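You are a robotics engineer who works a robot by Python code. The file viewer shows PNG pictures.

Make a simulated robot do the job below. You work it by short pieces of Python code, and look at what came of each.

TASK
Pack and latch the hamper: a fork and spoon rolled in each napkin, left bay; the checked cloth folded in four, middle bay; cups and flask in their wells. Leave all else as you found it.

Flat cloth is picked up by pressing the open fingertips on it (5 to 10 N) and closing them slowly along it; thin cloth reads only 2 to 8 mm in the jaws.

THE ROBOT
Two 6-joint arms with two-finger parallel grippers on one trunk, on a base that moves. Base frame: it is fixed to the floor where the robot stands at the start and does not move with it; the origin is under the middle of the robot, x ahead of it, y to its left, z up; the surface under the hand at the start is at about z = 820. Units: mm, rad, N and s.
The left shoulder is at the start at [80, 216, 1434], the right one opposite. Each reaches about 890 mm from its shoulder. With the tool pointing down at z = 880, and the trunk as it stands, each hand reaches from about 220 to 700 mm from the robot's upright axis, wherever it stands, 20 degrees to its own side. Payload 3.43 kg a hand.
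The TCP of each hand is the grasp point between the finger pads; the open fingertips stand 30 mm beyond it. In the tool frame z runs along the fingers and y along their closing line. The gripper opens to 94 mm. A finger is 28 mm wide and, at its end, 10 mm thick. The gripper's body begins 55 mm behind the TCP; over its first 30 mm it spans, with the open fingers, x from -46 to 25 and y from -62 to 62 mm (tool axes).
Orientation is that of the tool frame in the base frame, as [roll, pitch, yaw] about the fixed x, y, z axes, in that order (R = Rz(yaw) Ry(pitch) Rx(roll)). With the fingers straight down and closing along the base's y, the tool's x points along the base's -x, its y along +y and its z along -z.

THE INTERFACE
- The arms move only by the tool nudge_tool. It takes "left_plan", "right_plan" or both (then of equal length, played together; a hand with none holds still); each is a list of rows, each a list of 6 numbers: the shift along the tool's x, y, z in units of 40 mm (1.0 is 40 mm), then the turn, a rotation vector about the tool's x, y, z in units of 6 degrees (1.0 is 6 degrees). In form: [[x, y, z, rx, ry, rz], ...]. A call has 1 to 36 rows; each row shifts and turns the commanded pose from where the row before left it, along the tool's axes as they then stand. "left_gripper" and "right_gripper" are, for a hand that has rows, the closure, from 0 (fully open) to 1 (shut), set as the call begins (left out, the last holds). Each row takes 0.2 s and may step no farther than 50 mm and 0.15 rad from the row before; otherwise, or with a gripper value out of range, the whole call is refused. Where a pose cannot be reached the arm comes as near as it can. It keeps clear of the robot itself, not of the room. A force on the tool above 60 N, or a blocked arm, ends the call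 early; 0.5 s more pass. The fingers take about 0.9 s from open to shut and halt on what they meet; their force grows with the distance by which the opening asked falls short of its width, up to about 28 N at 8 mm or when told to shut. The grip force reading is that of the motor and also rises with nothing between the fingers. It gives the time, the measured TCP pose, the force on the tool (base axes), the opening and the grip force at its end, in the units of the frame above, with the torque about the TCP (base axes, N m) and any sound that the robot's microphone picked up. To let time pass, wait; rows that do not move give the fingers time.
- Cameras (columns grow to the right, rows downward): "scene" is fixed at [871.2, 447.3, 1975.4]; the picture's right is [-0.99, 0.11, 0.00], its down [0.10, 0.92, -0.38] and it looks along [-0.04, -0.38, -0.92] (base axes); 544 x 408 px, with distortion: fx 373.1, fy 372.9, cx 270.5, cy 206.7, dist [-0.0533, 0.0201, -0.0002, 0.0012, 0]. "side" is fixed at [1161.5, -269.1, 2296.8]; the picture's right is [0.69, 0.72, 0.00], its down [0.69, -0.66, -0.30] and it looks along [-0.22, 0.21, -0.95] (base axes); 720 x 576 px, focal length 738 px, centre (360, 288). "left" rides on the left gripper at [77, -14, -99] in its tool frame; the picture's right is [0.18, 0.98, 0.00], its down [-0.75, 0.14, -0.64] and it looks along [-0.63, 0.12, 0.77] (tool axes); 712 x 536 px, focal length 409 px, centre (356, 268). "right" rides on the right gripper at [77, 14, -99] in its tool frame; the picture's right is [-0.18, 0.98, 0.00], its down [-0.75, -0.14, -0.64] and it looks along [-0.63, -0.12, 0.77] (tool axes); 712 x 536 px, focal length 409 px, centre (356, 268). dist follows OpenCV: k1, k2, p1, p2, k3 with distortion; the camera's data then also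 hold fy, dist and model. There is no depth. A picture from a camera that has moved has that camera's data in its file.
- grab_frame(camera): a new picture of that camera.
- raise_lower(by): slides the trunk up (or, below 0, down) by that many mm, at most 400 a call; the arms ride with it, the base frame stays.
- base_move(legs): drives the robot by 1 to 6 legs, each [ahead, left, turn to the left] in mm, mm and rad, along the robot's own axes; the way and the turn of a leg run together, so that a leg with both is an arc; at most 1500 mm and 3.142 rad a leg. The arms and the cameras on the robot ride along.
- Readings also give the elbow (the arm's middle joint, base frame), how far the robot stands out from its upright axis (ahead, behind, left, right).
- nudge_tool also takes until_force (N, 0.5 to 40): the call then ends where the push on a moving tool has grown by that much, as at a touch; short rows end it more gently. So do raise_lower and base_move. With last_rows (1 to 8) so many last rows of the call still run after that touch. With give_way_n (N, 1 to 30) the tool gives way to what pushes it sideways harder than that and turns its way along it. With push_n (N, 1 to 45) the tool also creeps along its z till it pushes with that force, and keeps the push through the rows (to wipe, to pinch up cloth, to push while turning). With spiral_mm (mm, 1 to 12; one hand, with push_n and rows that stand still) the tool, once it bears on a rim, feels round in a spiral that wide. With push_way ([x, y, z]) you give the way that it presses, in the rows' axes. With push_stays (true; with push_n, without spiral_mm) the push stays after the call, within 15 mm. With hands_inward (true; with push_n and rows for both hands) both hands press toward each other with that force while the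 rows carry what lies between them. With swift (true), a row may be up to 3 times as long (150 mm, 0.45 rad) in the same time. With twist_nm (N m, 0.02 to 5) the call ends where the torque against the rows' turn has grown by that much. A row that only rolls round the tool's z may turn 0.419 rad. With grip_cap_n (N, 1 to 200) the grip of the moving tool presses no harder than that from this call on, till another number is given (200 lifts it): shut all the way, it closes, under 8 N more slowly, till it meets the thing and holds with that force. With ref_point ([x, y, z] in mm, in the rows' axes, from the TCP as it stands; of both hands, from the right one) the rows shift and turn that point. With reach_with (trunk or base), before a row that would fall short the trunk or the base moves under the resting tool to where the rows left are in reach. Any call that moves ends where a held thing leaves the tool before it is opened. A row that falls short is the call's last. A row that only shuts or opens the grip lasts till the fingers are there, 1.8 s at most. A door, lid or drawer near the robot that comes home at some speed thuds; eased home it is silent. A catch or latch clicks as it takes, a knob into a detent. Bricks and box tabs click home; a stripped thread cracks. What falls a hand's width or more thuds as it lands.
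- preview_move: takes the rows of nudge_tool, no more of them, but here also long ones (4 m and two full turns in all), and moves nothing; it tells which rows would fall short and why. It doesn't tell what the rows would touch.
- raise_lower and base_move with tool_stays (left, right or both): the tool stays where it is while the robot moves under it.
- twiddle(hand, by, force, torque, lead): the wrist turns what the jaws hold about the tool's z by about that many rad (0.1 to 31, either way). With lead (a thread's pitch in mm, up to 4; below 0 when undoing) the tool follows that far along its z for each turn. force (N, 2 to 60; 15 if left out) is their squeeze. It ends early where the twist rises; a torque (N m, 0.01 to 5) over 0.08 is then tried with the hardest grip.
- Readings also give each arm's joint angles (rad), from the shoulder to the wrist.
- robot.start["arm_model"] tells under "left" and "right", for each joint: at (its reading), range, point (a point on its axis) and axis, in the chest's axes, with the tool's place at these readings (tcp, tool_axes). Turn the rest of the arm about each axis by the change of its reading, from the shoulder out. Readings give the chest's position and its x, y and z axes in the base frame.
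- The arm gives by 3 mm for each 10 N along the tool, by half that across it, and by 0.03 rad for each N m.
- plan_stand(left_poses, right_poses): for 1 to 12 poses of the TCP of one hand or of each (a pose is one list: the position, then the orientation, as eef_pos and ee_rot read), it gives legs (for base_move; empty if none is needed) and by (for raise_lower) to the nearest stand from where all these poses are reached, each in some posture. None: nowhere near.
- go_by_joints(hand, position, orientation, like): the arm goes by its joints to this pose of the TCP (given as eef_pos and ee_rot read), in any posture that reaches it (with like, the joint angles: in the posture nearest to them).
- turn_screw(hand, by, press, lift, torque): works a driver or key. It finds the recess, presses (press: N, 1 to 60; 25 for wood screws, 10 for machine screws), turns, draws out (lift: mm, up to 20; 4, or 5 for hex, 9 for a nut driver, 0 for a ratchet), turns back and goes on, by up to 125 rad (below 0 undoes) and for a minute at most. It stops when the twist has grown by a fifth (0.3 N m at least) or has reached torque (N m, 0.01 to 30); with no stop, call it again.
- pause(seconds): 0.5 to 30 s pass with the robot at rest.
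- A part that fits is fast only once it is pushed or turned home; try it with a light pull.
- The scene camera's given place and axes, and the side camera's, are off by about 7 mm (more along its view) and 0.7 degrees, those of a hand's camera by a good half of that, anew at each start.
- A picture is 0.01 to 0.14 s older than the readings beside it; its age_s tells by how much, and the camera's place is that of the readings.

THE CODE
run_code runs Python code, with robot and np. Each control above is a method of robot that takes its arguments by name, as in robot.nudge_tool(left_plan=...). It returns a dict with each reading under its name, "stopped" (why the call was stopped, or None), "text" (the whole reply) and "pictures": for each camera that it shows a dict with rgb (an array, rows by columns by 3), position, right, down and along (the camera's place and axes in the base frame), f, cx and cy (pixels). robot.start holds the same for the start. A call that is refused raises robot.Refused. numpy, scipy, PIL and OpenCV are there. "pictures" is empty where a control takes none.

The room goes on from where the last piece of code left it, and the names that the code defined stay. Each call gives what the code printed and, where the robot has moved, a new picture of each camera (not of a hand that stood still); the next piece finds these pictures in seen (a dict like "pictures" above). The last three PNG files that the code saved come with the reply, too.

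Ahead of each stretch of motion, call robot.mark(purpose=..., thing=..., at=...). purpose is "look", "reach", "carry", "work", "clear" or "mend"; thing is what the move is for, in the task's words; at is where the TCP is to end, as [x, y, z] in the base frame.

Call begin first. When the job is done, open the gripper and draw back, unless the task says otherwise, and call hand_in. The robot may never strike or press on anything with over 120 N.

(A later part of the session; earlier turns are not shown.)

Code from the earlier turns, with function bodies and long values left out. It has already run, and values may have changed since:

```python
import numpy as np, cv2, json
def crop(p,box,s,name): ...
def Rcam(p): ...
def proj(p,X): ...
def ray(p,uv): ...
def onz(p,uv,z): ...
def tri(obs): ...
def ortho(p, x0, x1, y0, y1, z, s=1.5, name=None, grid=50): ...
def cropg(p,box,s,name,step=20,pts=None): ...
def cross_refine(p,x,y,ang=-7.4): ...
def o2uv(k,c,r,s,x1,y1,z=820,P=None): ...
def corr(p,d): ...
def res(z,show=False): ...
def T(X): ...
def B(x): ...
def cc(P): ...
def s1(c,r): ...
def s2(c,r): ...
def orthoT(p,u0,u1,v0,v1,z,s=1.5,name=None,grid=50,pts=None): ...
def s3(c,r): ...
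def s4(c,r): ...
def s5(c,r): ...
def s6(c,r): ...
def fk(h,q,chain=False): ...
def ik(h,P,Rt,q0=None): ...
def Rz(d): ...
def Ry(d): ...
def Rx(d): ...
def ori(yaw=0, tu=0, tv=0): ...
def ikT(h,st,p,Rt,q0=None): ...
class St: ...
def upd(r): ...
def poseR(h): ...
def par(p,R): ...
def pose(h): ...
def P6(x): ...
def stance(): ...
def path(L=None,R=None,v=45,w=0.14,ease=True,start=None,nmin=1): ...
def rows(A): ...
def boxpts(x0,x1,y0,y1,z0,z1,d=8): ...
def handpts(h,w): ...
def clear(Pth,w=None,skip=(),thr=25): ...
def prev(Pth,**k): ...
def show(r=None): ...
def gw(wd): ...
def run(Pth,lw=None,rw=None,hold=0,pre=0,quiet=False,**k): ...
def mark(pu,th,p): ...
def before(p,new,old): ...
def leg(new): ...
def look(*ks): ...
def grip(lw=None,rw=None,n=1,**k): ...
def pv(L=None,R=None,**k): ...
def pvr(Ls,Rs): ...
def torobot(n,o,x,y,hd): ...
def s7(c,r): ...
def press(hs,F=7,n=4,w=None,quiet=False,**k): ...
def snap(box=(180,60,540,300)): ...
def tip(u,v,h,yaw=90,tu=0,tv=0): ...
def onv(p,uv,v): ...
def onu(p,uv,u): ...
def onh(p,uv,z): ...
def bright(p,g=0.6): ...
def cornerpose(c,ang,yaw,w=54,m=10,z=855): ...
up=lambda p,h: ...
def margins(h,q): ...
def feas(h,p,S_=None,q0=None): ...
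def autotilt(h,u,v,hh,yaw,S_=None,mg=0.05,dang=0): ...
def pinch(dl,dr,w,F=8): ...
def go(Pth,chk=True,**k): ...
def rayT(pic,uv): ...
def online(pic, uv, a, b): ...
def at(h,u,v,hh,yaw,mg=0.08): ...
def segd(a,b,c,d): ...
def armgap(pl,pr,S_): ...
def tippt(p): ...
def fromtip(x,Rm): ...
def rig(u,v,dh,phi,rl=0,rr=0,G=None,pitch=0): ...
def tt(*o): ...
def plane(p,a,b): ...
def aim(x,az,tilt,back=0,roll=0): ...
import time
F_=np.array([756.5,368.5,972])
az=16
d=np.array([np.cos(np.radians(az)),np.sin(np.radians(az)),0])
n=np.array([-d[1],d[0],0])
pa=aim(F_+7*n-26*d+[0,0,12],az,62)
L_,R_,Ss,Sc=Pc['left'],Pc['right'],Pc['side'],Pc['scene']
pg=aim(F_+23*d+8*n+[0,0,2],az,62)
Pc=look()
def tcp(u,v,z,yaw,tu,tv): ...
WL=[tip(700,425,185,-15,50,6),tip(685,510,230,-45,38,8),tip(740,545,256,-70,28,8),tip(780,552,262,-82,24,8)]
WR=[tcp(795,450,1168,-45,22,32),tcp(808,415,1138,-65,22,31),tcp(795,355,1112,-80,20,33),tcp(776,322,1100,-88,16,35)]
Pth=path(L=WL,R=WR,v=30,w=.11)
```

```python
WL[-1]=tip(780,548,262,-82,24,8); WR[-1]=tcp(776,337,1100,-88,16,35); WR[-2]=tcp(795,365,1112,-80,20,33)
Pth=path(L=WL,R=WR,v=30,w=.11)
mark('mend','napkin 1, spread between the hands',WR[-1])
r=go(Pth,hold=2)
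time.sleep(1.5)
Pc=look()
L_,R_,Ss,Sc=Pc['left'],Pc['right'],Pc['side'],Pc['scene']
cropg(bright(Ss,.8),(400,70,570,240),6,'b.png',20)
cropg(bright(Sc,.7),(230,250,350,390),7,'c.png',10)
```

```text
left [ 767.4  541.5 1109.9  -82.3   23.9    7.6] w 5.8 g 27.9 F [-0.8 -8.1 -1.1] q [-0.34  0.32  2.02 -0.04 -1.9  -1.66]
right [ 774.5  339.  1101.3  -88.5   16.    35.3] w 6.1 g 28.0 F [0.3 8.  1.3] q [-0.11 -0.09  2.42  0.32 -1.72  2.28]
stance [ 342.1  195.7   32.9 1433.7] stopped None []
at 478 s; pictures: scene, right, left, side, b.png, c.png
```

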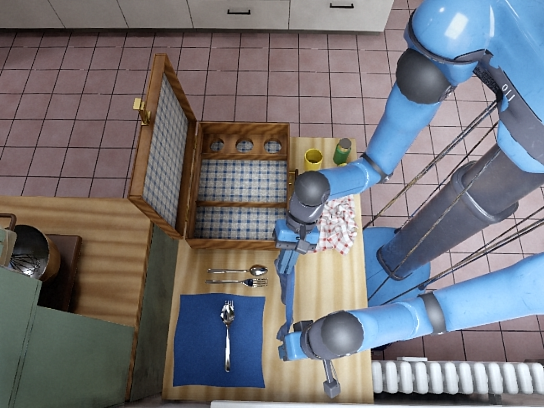

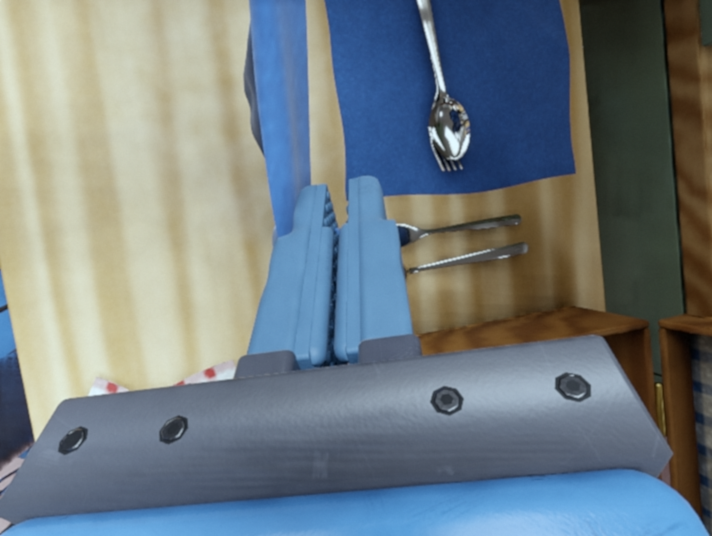

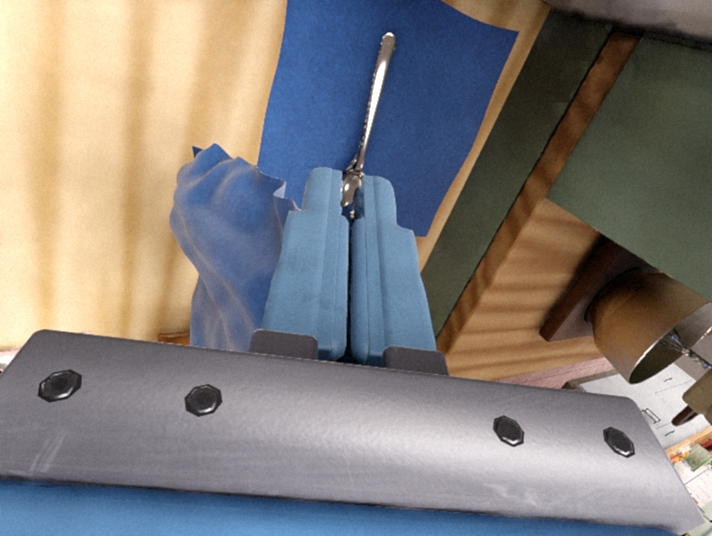

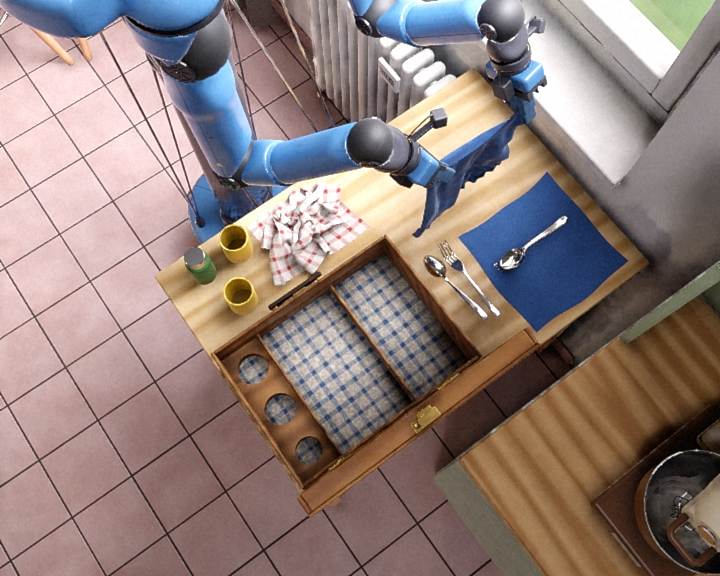

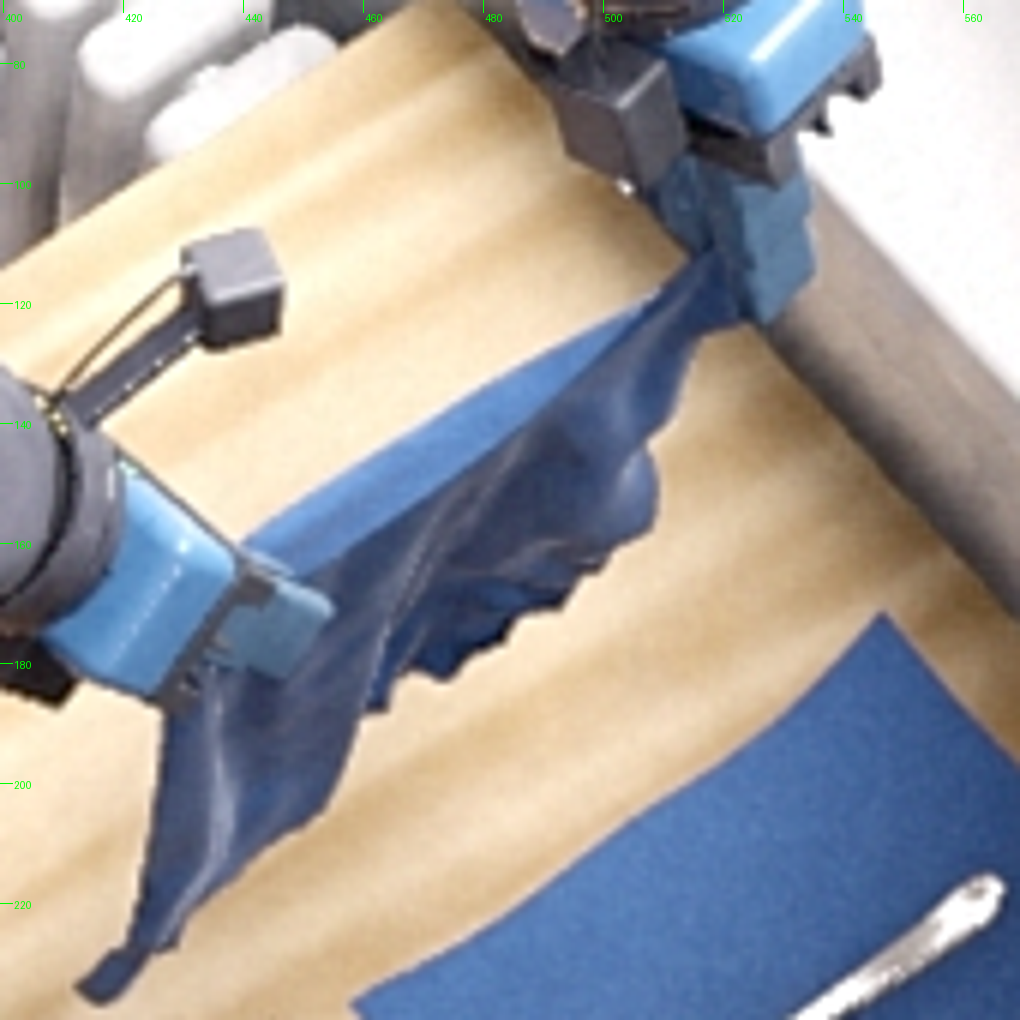

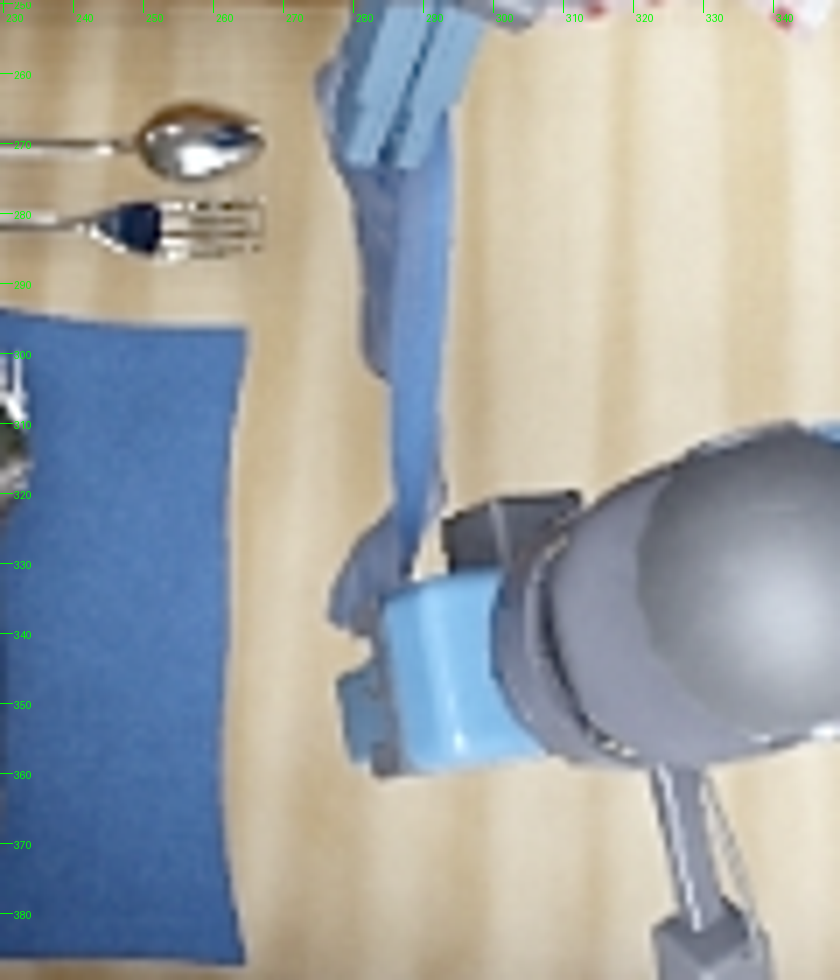

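```python
for a in[(474,183),(463,188),(493,171),(484,177)]: print(a,tt((Ss,a),(L_,(193,146))),tt((Ss,a),(L_,(213,144))))
for z in(850,880,910,940): print(np.round(onh(Ss,(412,234),z)))
print(tt((Ss,(412,234)),(Sc,(292,252))))
cropg(bright(L_,.7),(140,120,340,360),4.5,'a.png',20)
```

```text
(474, 183) (array([763.9, 474.8, 860.9]), array([2.8, 2.8])) (array([771.5, 476.8, 866.4]), array([10.1, 10.1]))
(463, 188) (array([760.4, 461.8, 839.2]), array([11.8, 11.8])) (array([768.6, 464. , 846.3]), array([19.5, 19.5]))
(493, 171) (array([767.1, 498.5, 906. ]), array([10.8, 10.8])) (array([773.7, 500.1, 909. ]), array([4.4, 4.4]))
(484, 177) (array([765.8, 487.2, 884.1]), array([4.6, 4.6])) (array([772.9, 489. , 888.2]), array([2.3, 2.3]))
[774. 298. 850.]
[782. 290. 880.]
[791. 281. 910.]
[799. 272. 940.]
(array([770.5, 273.8, 910.8]), array([21.4, 21.4]))
at 478 s; pictures: a.png
```

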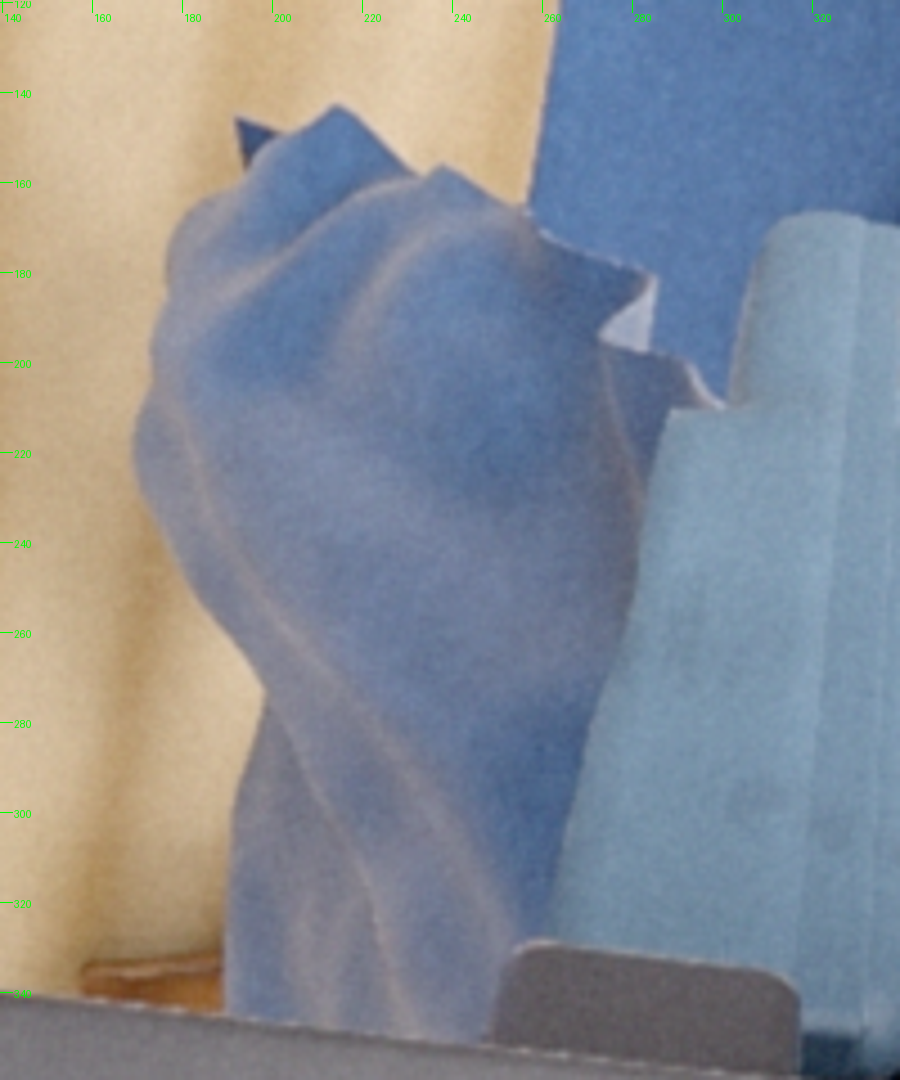

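```python
WL=[tip(782,549,232,-84,20,9),tip(715,558,160,-86,12,10),tip(635,565,85,-88,4,12),tip(575,568,35,-90,0,13),tip(552,568,7,-90,0,13)]
WR=[tcp(778,347,1068,-88,14,35),tcp(712,357,996,-88,9,35),tcp(634,364,921,-89,4,35),tcp(575,367,874,-90,2,35),tcp(552,367,857,-90,1,35)]
Pth=path(L=WL,R=WR,v=24,w=.11); prev(Pth)
print([round(float(np.linalg.norm(tippt(a)-b[:3]))) for a,b in zip(Pth['left'],Pth['right'])])
print(armgap(WL[-1],WR[-1],stance()))
```

```text
rows 17 | every row is in reach
clear {('right', 'finger', 'table'): (5, 17), ('left', 'finger', 'table'): (5, 17), ('left', 'finger', 'radiator'): (16, 17)}
[207, 206, 203, 202, 201, 201, 202, 202, 201, 201, 202, 202, 202, 202, 202, 202, 203, 203]
(223, np.float64(0.0), np.float64(0.0), np.float64(0.45), np.float64(0.01), np.float64(-0.88), np.float64(-1.93))
at 478 s; pictures: scene, side
```

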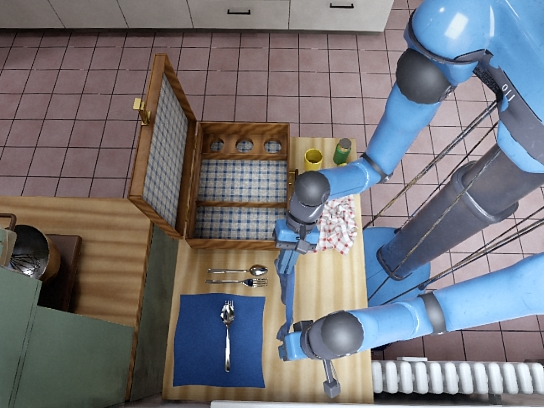

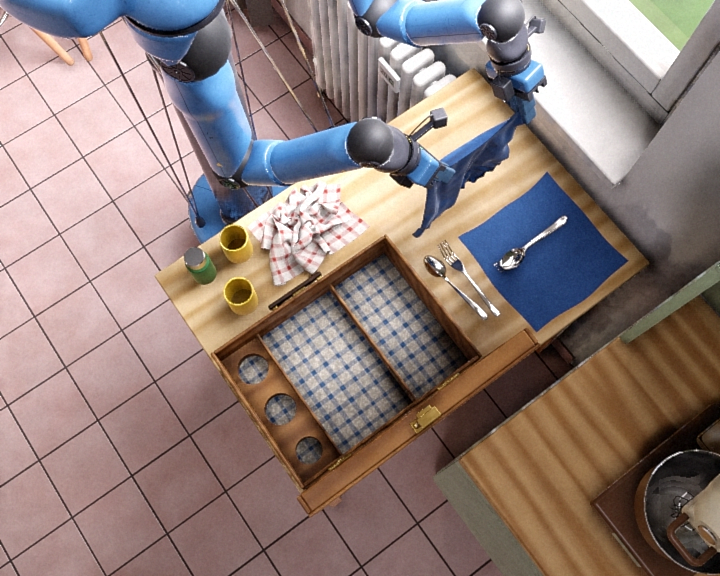

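```python
Pth=path(L=WL[:4],R=WR[:4],v=24,w=.11)
mark('mend','napkin 1, laid flat',WR[-1])
r=go(Pth,hold=1)
Pc=look()
L_,R_,Ss,Sc=Pc['left'],Pc['right'],Pc['side'],Pc['scene']
orthoT(Ss,500,880,240,660,824,2.4,'a.png',20)
orthoT(Sc,500,880,240,660,824,2.4,'b.png',20)
```

```text
left [575.3 561.9 885.2 -90.    0.   13.3] w 5.4 g 28.1 F [-0.  -4.5  0.2] q [-0.25 -0.16  1.89 -0.22 -1.66 -1.92]
right [575.8 362.9 873.5 -90.3   2.3  35. ] w 6.1 g 27.9 F [-0.2  4.   0.7] q [-0.77 -0.45  1.98  0.12 -0.93  2.87]
stance [ 342.3  195.3   32.8 1433.7] stopped None []
at 481 s; pictures: scene, right, left, side, a.png, b.png
```

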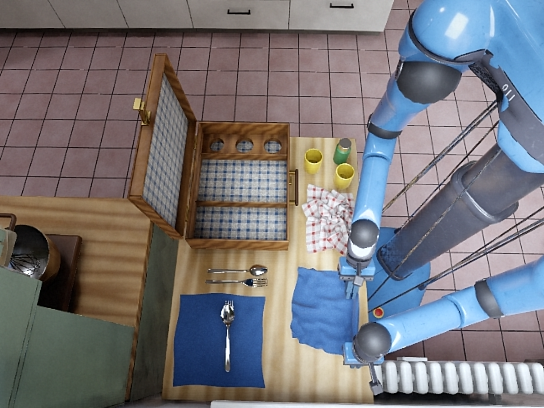

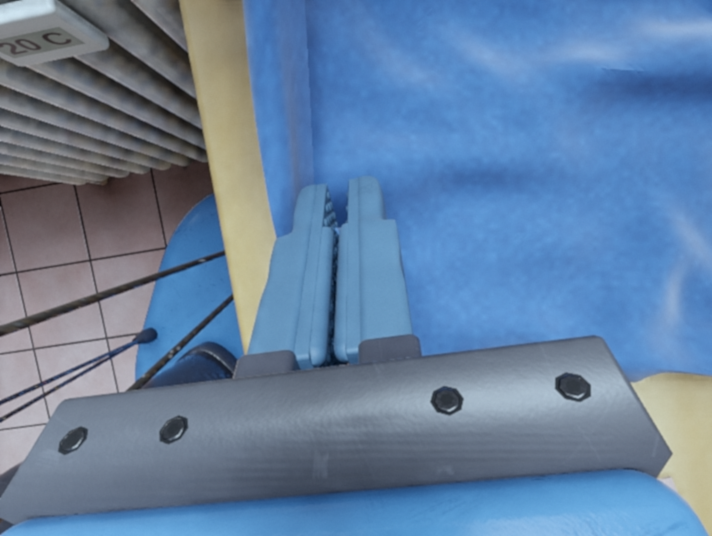

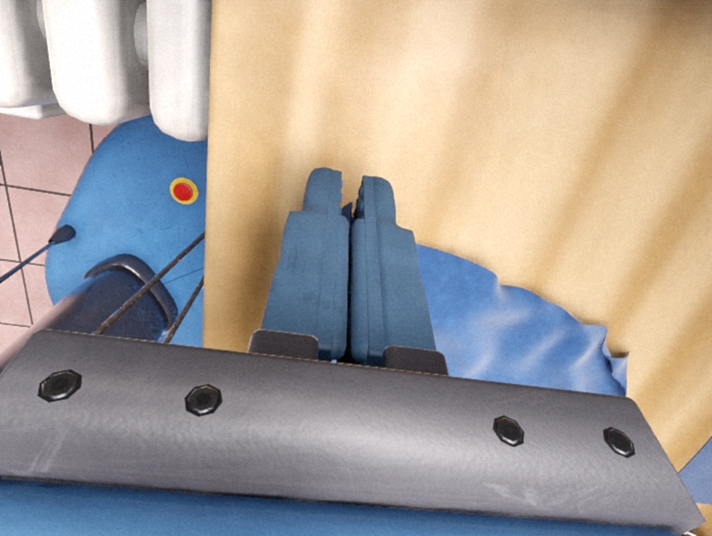

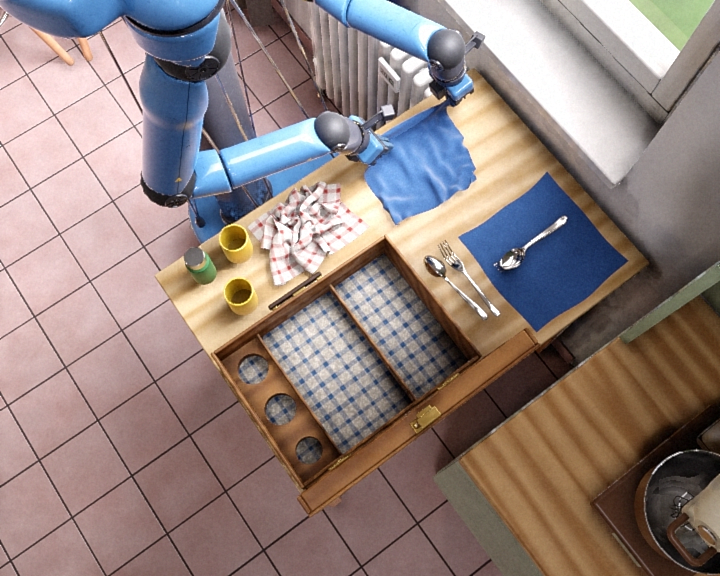

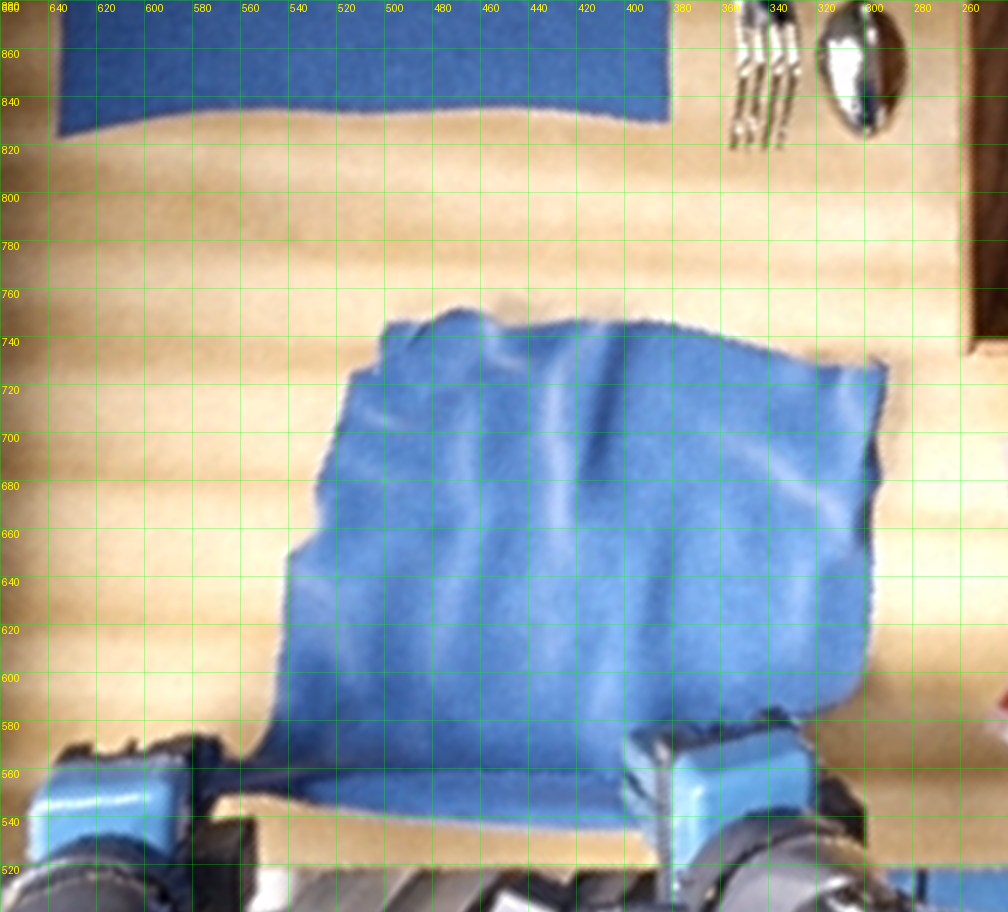

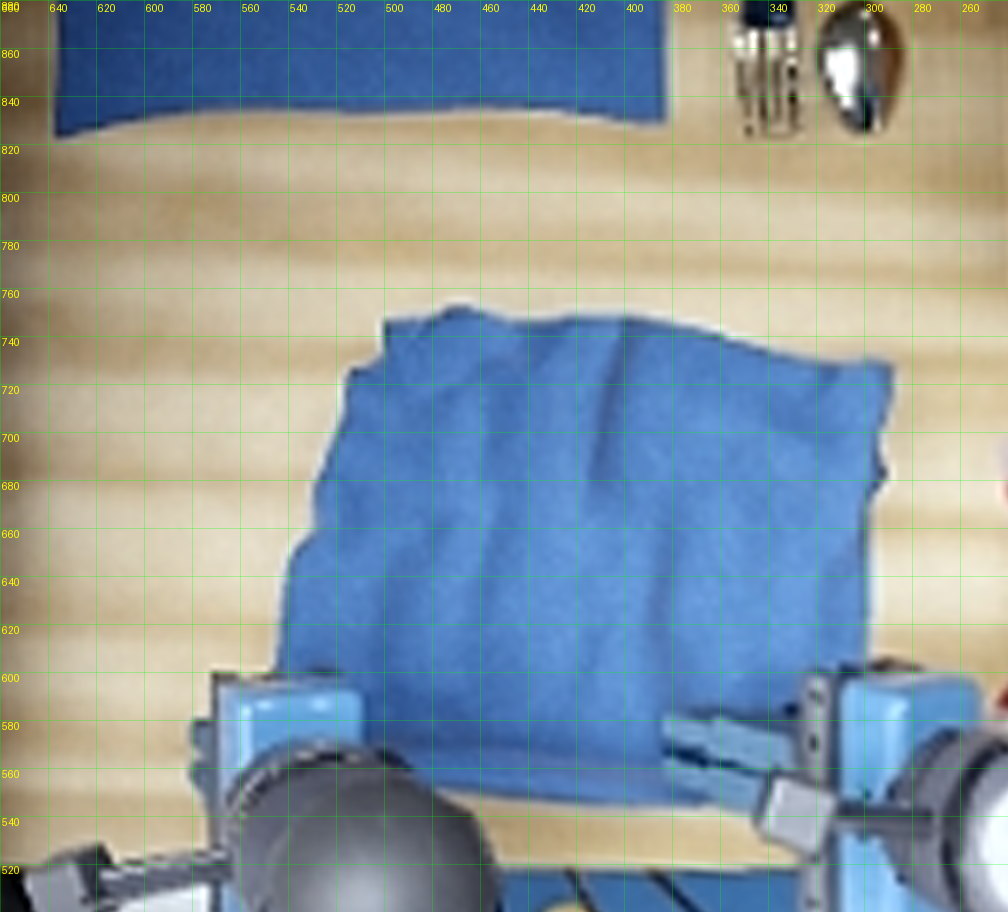

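```python
r=go(path(L=[tip(561,569,8,-90,0,13)],R=[tcp(561,368,856,-90,2,33)],v=16),quiet=True)
WL=[tip(558,577,8,-90,0,13),tip(556,582,22,-88,0,13),tip(580,575,95,-75,0,8)]
WR=[tcp(558,345,856,-88,2,28),tcp(556,300,858,-80,0,18),tcp(600,290,930,-45,0,8)]
Pth=path(L=WL,R=WR,v=22,w=.12); prev(Pth,w={'left':22,'right':22})
r=go(Pth,lw=22,rw=20,pre=2)
Pc=look()
L_,R_,Ss,Sc=Pc['left'],Pc['right'],Pc['side'],Pc['scene']
orthoT(Ss,500,880,240,660,824,2.4,'a.png',20)
orthoT(Sc,500,880,240,660,824,2.4,'b.png',20)
```

```text
rows 10 | every row is in reach
clear {('left', 'finger', 'table'): (6, 1), ('left', 'finger', 'radiator'): (17, 1), ('left', 'cam', 'sill'): (19, 2), ('right', 'finger', 'table'): (3, 2)}
left [580.8 571.1 945.4 -74.9   0.1   8.1] w 21.6 g 0.0 F [-0.8 -1.6 -1.2] q [-0.17 -0.09  2.03 -0.13 -1.88 -1.75]
right [600.9 290.1 930.1 -44.8  -0.3   7.9] w 20.2 g 0.1 F [-1.8  0.4 -1.6] q [-0.64 -0.37  2.22  0.05 -1.72  2.01]
stance [ 342.3  195.4   32.8 1433.7] stopped None []
at 486 s; pictures: scene, right, left, side, a.png, b.png
```

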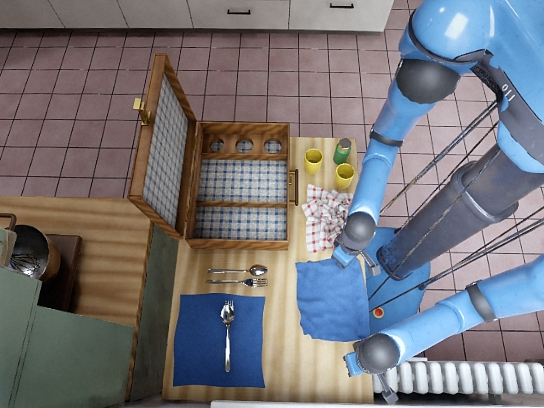

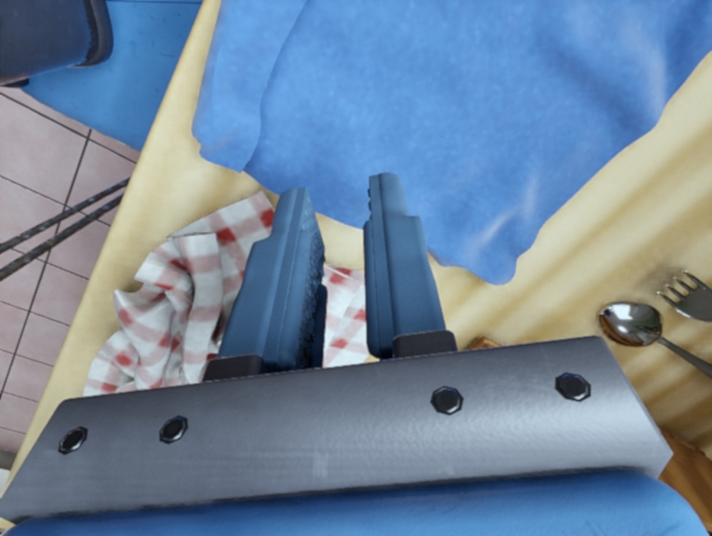

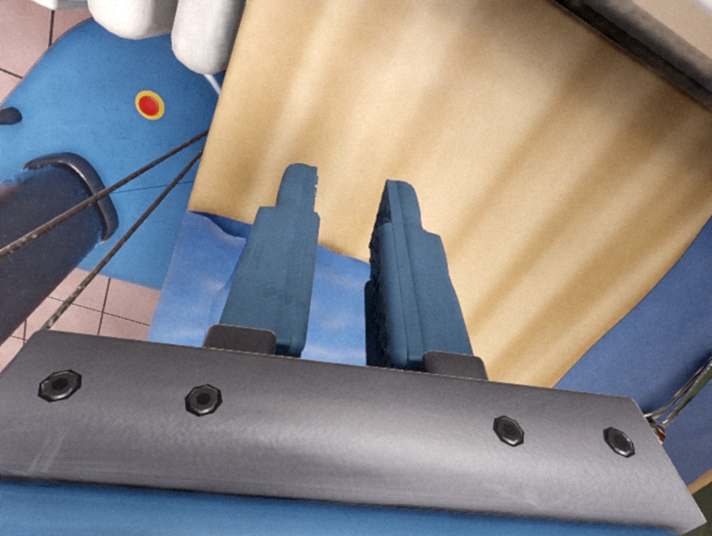

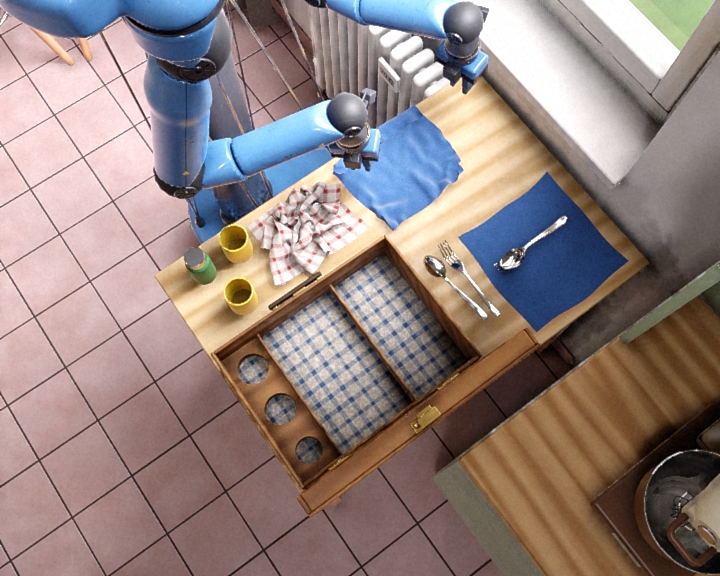

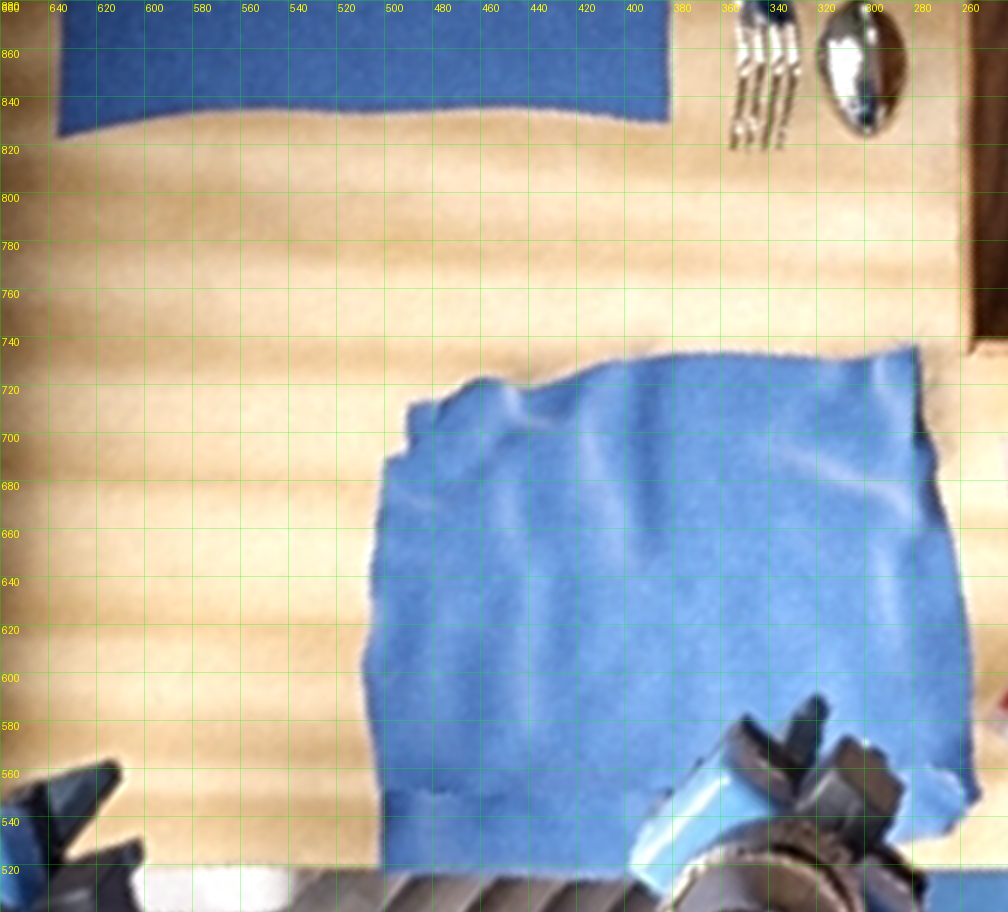

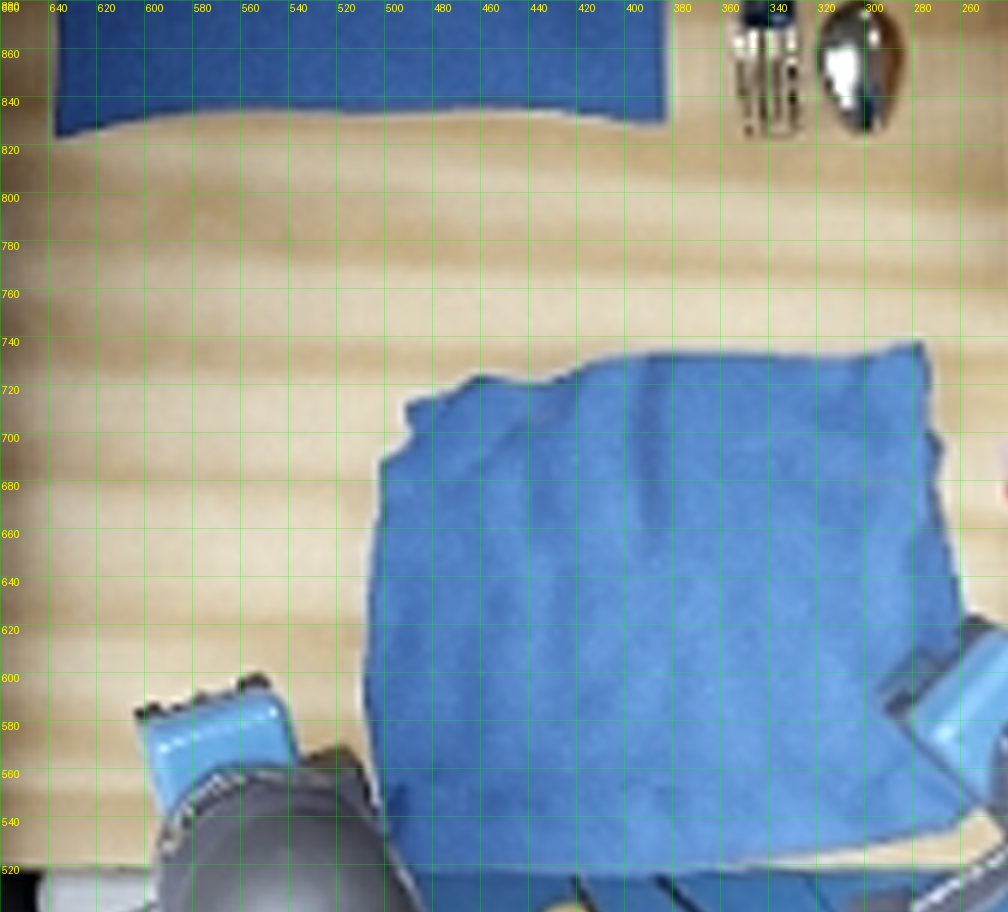

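```python
orthoT(R_,480,760,220,420,823,4,'a.png',20)
cropg(bright(L_,.8),(120,170,400,370),4,'b.png',20)
cropg(bright(R_,.9),(150,0,400,220),4.5,'c.png',20)
```

```text
at 486 s; pictures: a.png, b.png, c.png
```

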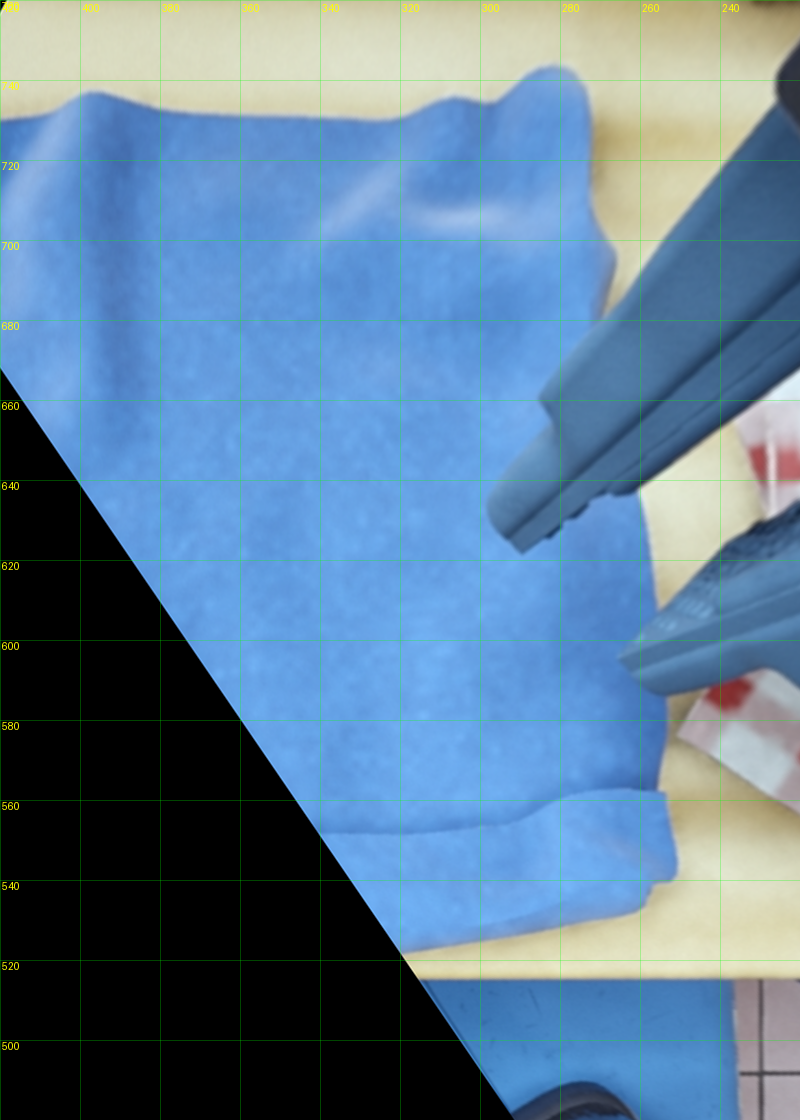

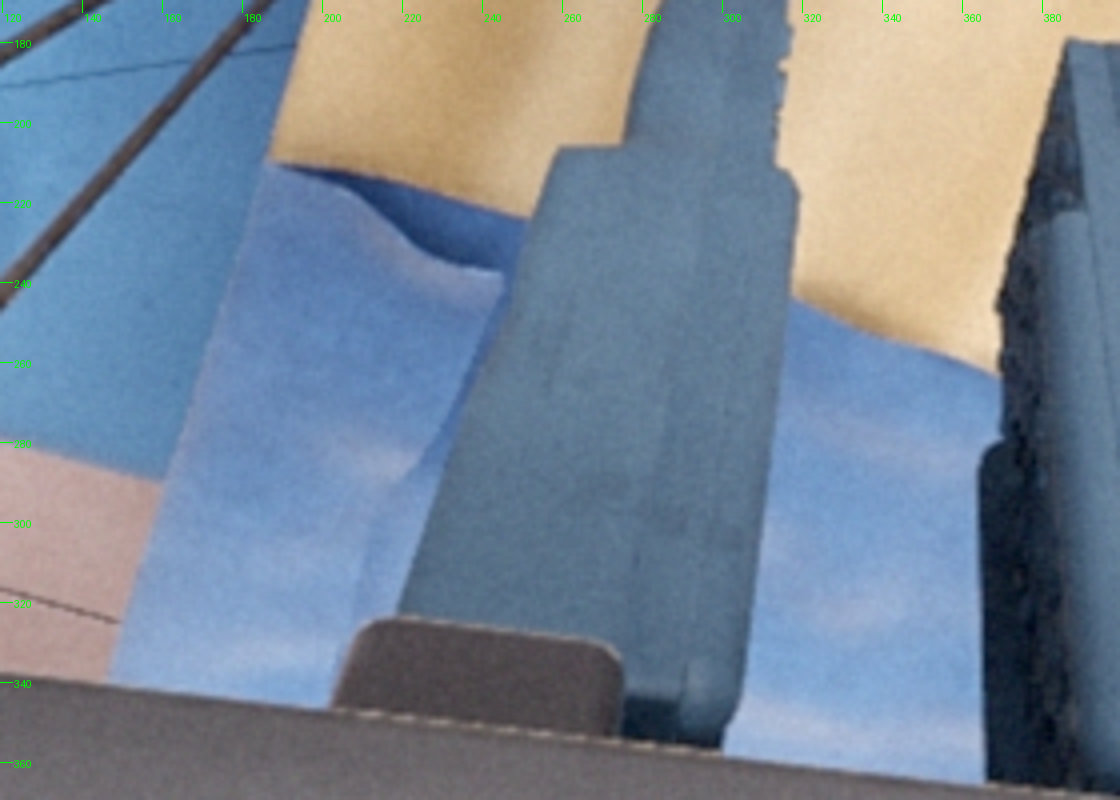

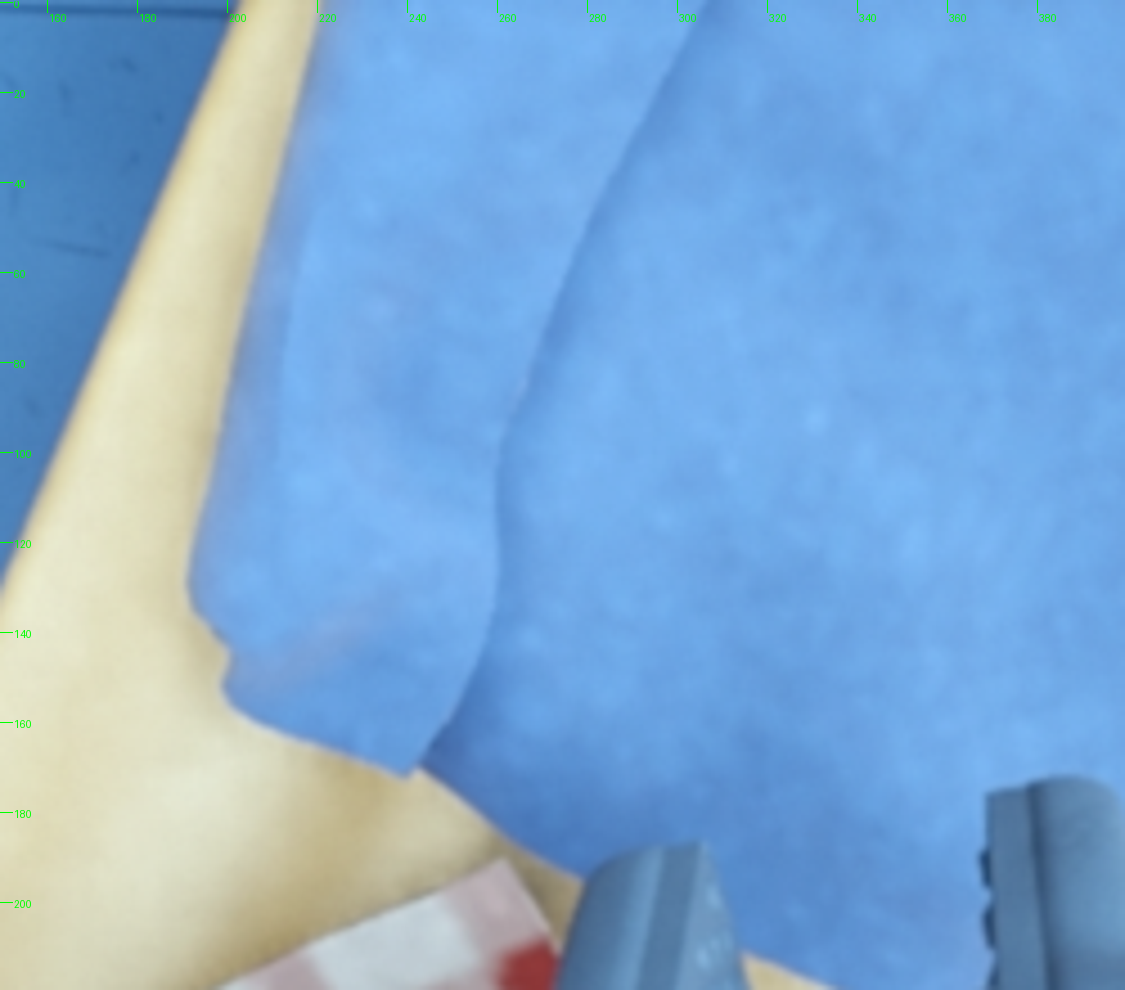

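```python
WL=[tip(650,500,55,-55),tip(672,468,22,-48),tip(674,466,5,-48)]
WR=[tip(790,335,75,-15),tip(905,342,40,0),tip(912,342,2,0)]
Pth=path(L=WL,R=WR,v=42,w=.14); prev(Pth,w={'left':60,'right':26})
print([armgap(a,b,stance())[0] for a,b in zip(Pth['left'],Pth['right'])])
mark('reach','fork for napkin 1',WR[-1])
r=go(Pth,lw=60,rw=26)
Pc=look()
```

```text
rows 10 | every row is in reach
clear {('left', 'finger', 'table'): (6, 10), ('right', 'finger', 'table'): (2, 10)}
[262, 255, 241, 226, 216, 215, 223, 233, 239, 241, 241]
left [673.1 465.6 855.6 -48.   -0.1   0.1] w 59.4 g 0.1 F [-0.6 -0.8  0.6] q [-0.46  0.08  1.57 -0.   -1.64 -0.96]
right [912.8 341.7 853.   -0.1   0.1  -0.2] w 26.3 g 0.1 F [-1.   0.6  0.3] q [-0.06  0.37  1.16 -0.   -1.53  0.64]
stance [ 342.   195.4   32.8 1433.8] stopped None []
at 488 s; pictures: scene, right, left, side
```

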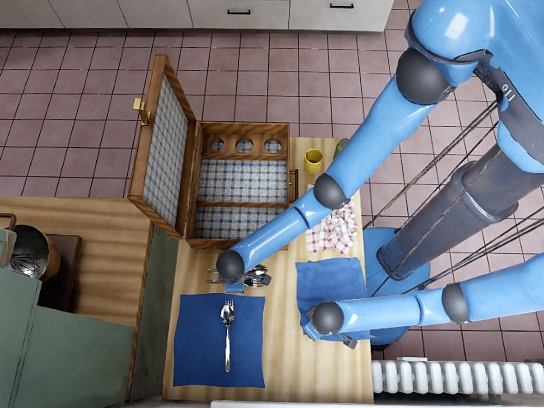

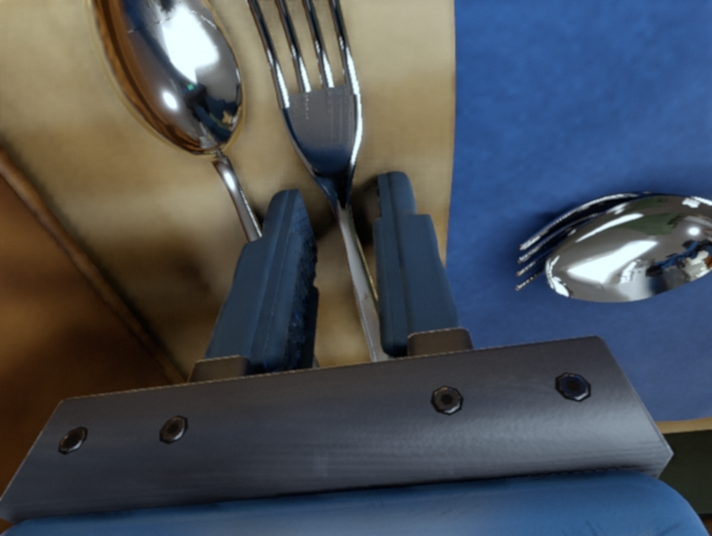

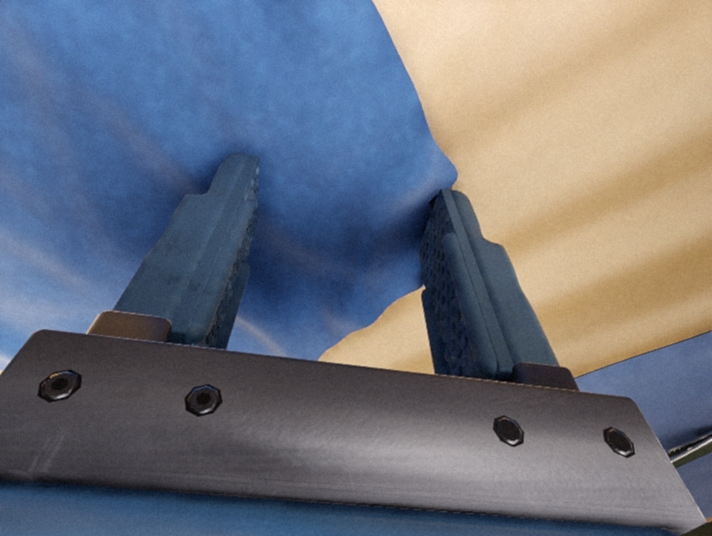

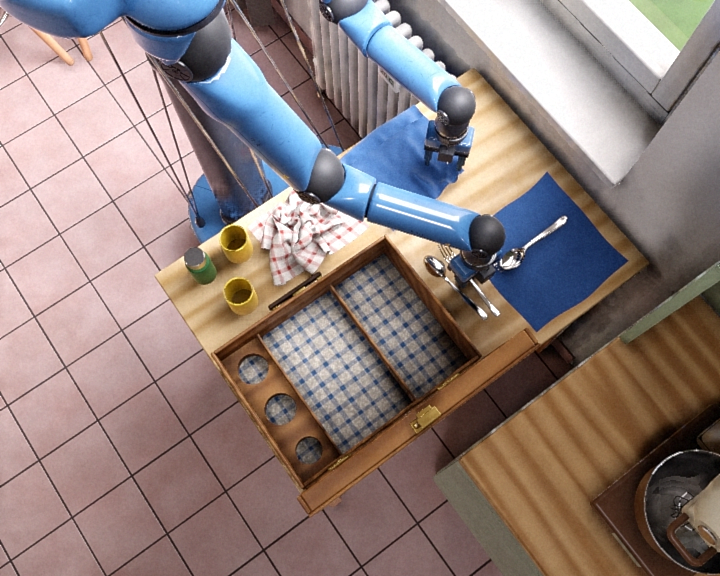

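```python
mark('mend','napkin 1, slid to its place',tip(729,528,2,-52))
press(['left'],5,3,quiet=True)
p=pose('left'); print(np.round(p,1))
r=run(path(L=[p+P6([55,62,0,-4])],v=12),push_n=5)
Pc=look()
L_,R_,Ss,Sc=Pc['left'],Pc['right'],Pc['side'],Pc['scene']
orthoT(Ss,500,880,240,660,824,2.4,'a.png',20)
orthoT(Sc,500,880,240,660,824,2.4,'b.png',20)
```

```text
[673.6 465.7 852.  -48.   -0.1   0.1]
left [729.  527.6 851.6 -51.9  -0.1   0.1] w 59.0 g 0.0 F [-1.5 -2.3  6.1] q [-0.33  0.27  1.3  -0.   -1.57 -1.14]
right [912.3 341.6 853.2  -0.1   0.1  -0.1] w 26.3 g 0.1 F [-1.   0.9  0.2] q [-0.06  0.36  1.16 -0.   -1.53  0.64]
stance [ 341.9  195.    32.9 1433.8] stopped None []
at 491 s; pictures: scene, left, side, a.png, b.png
```

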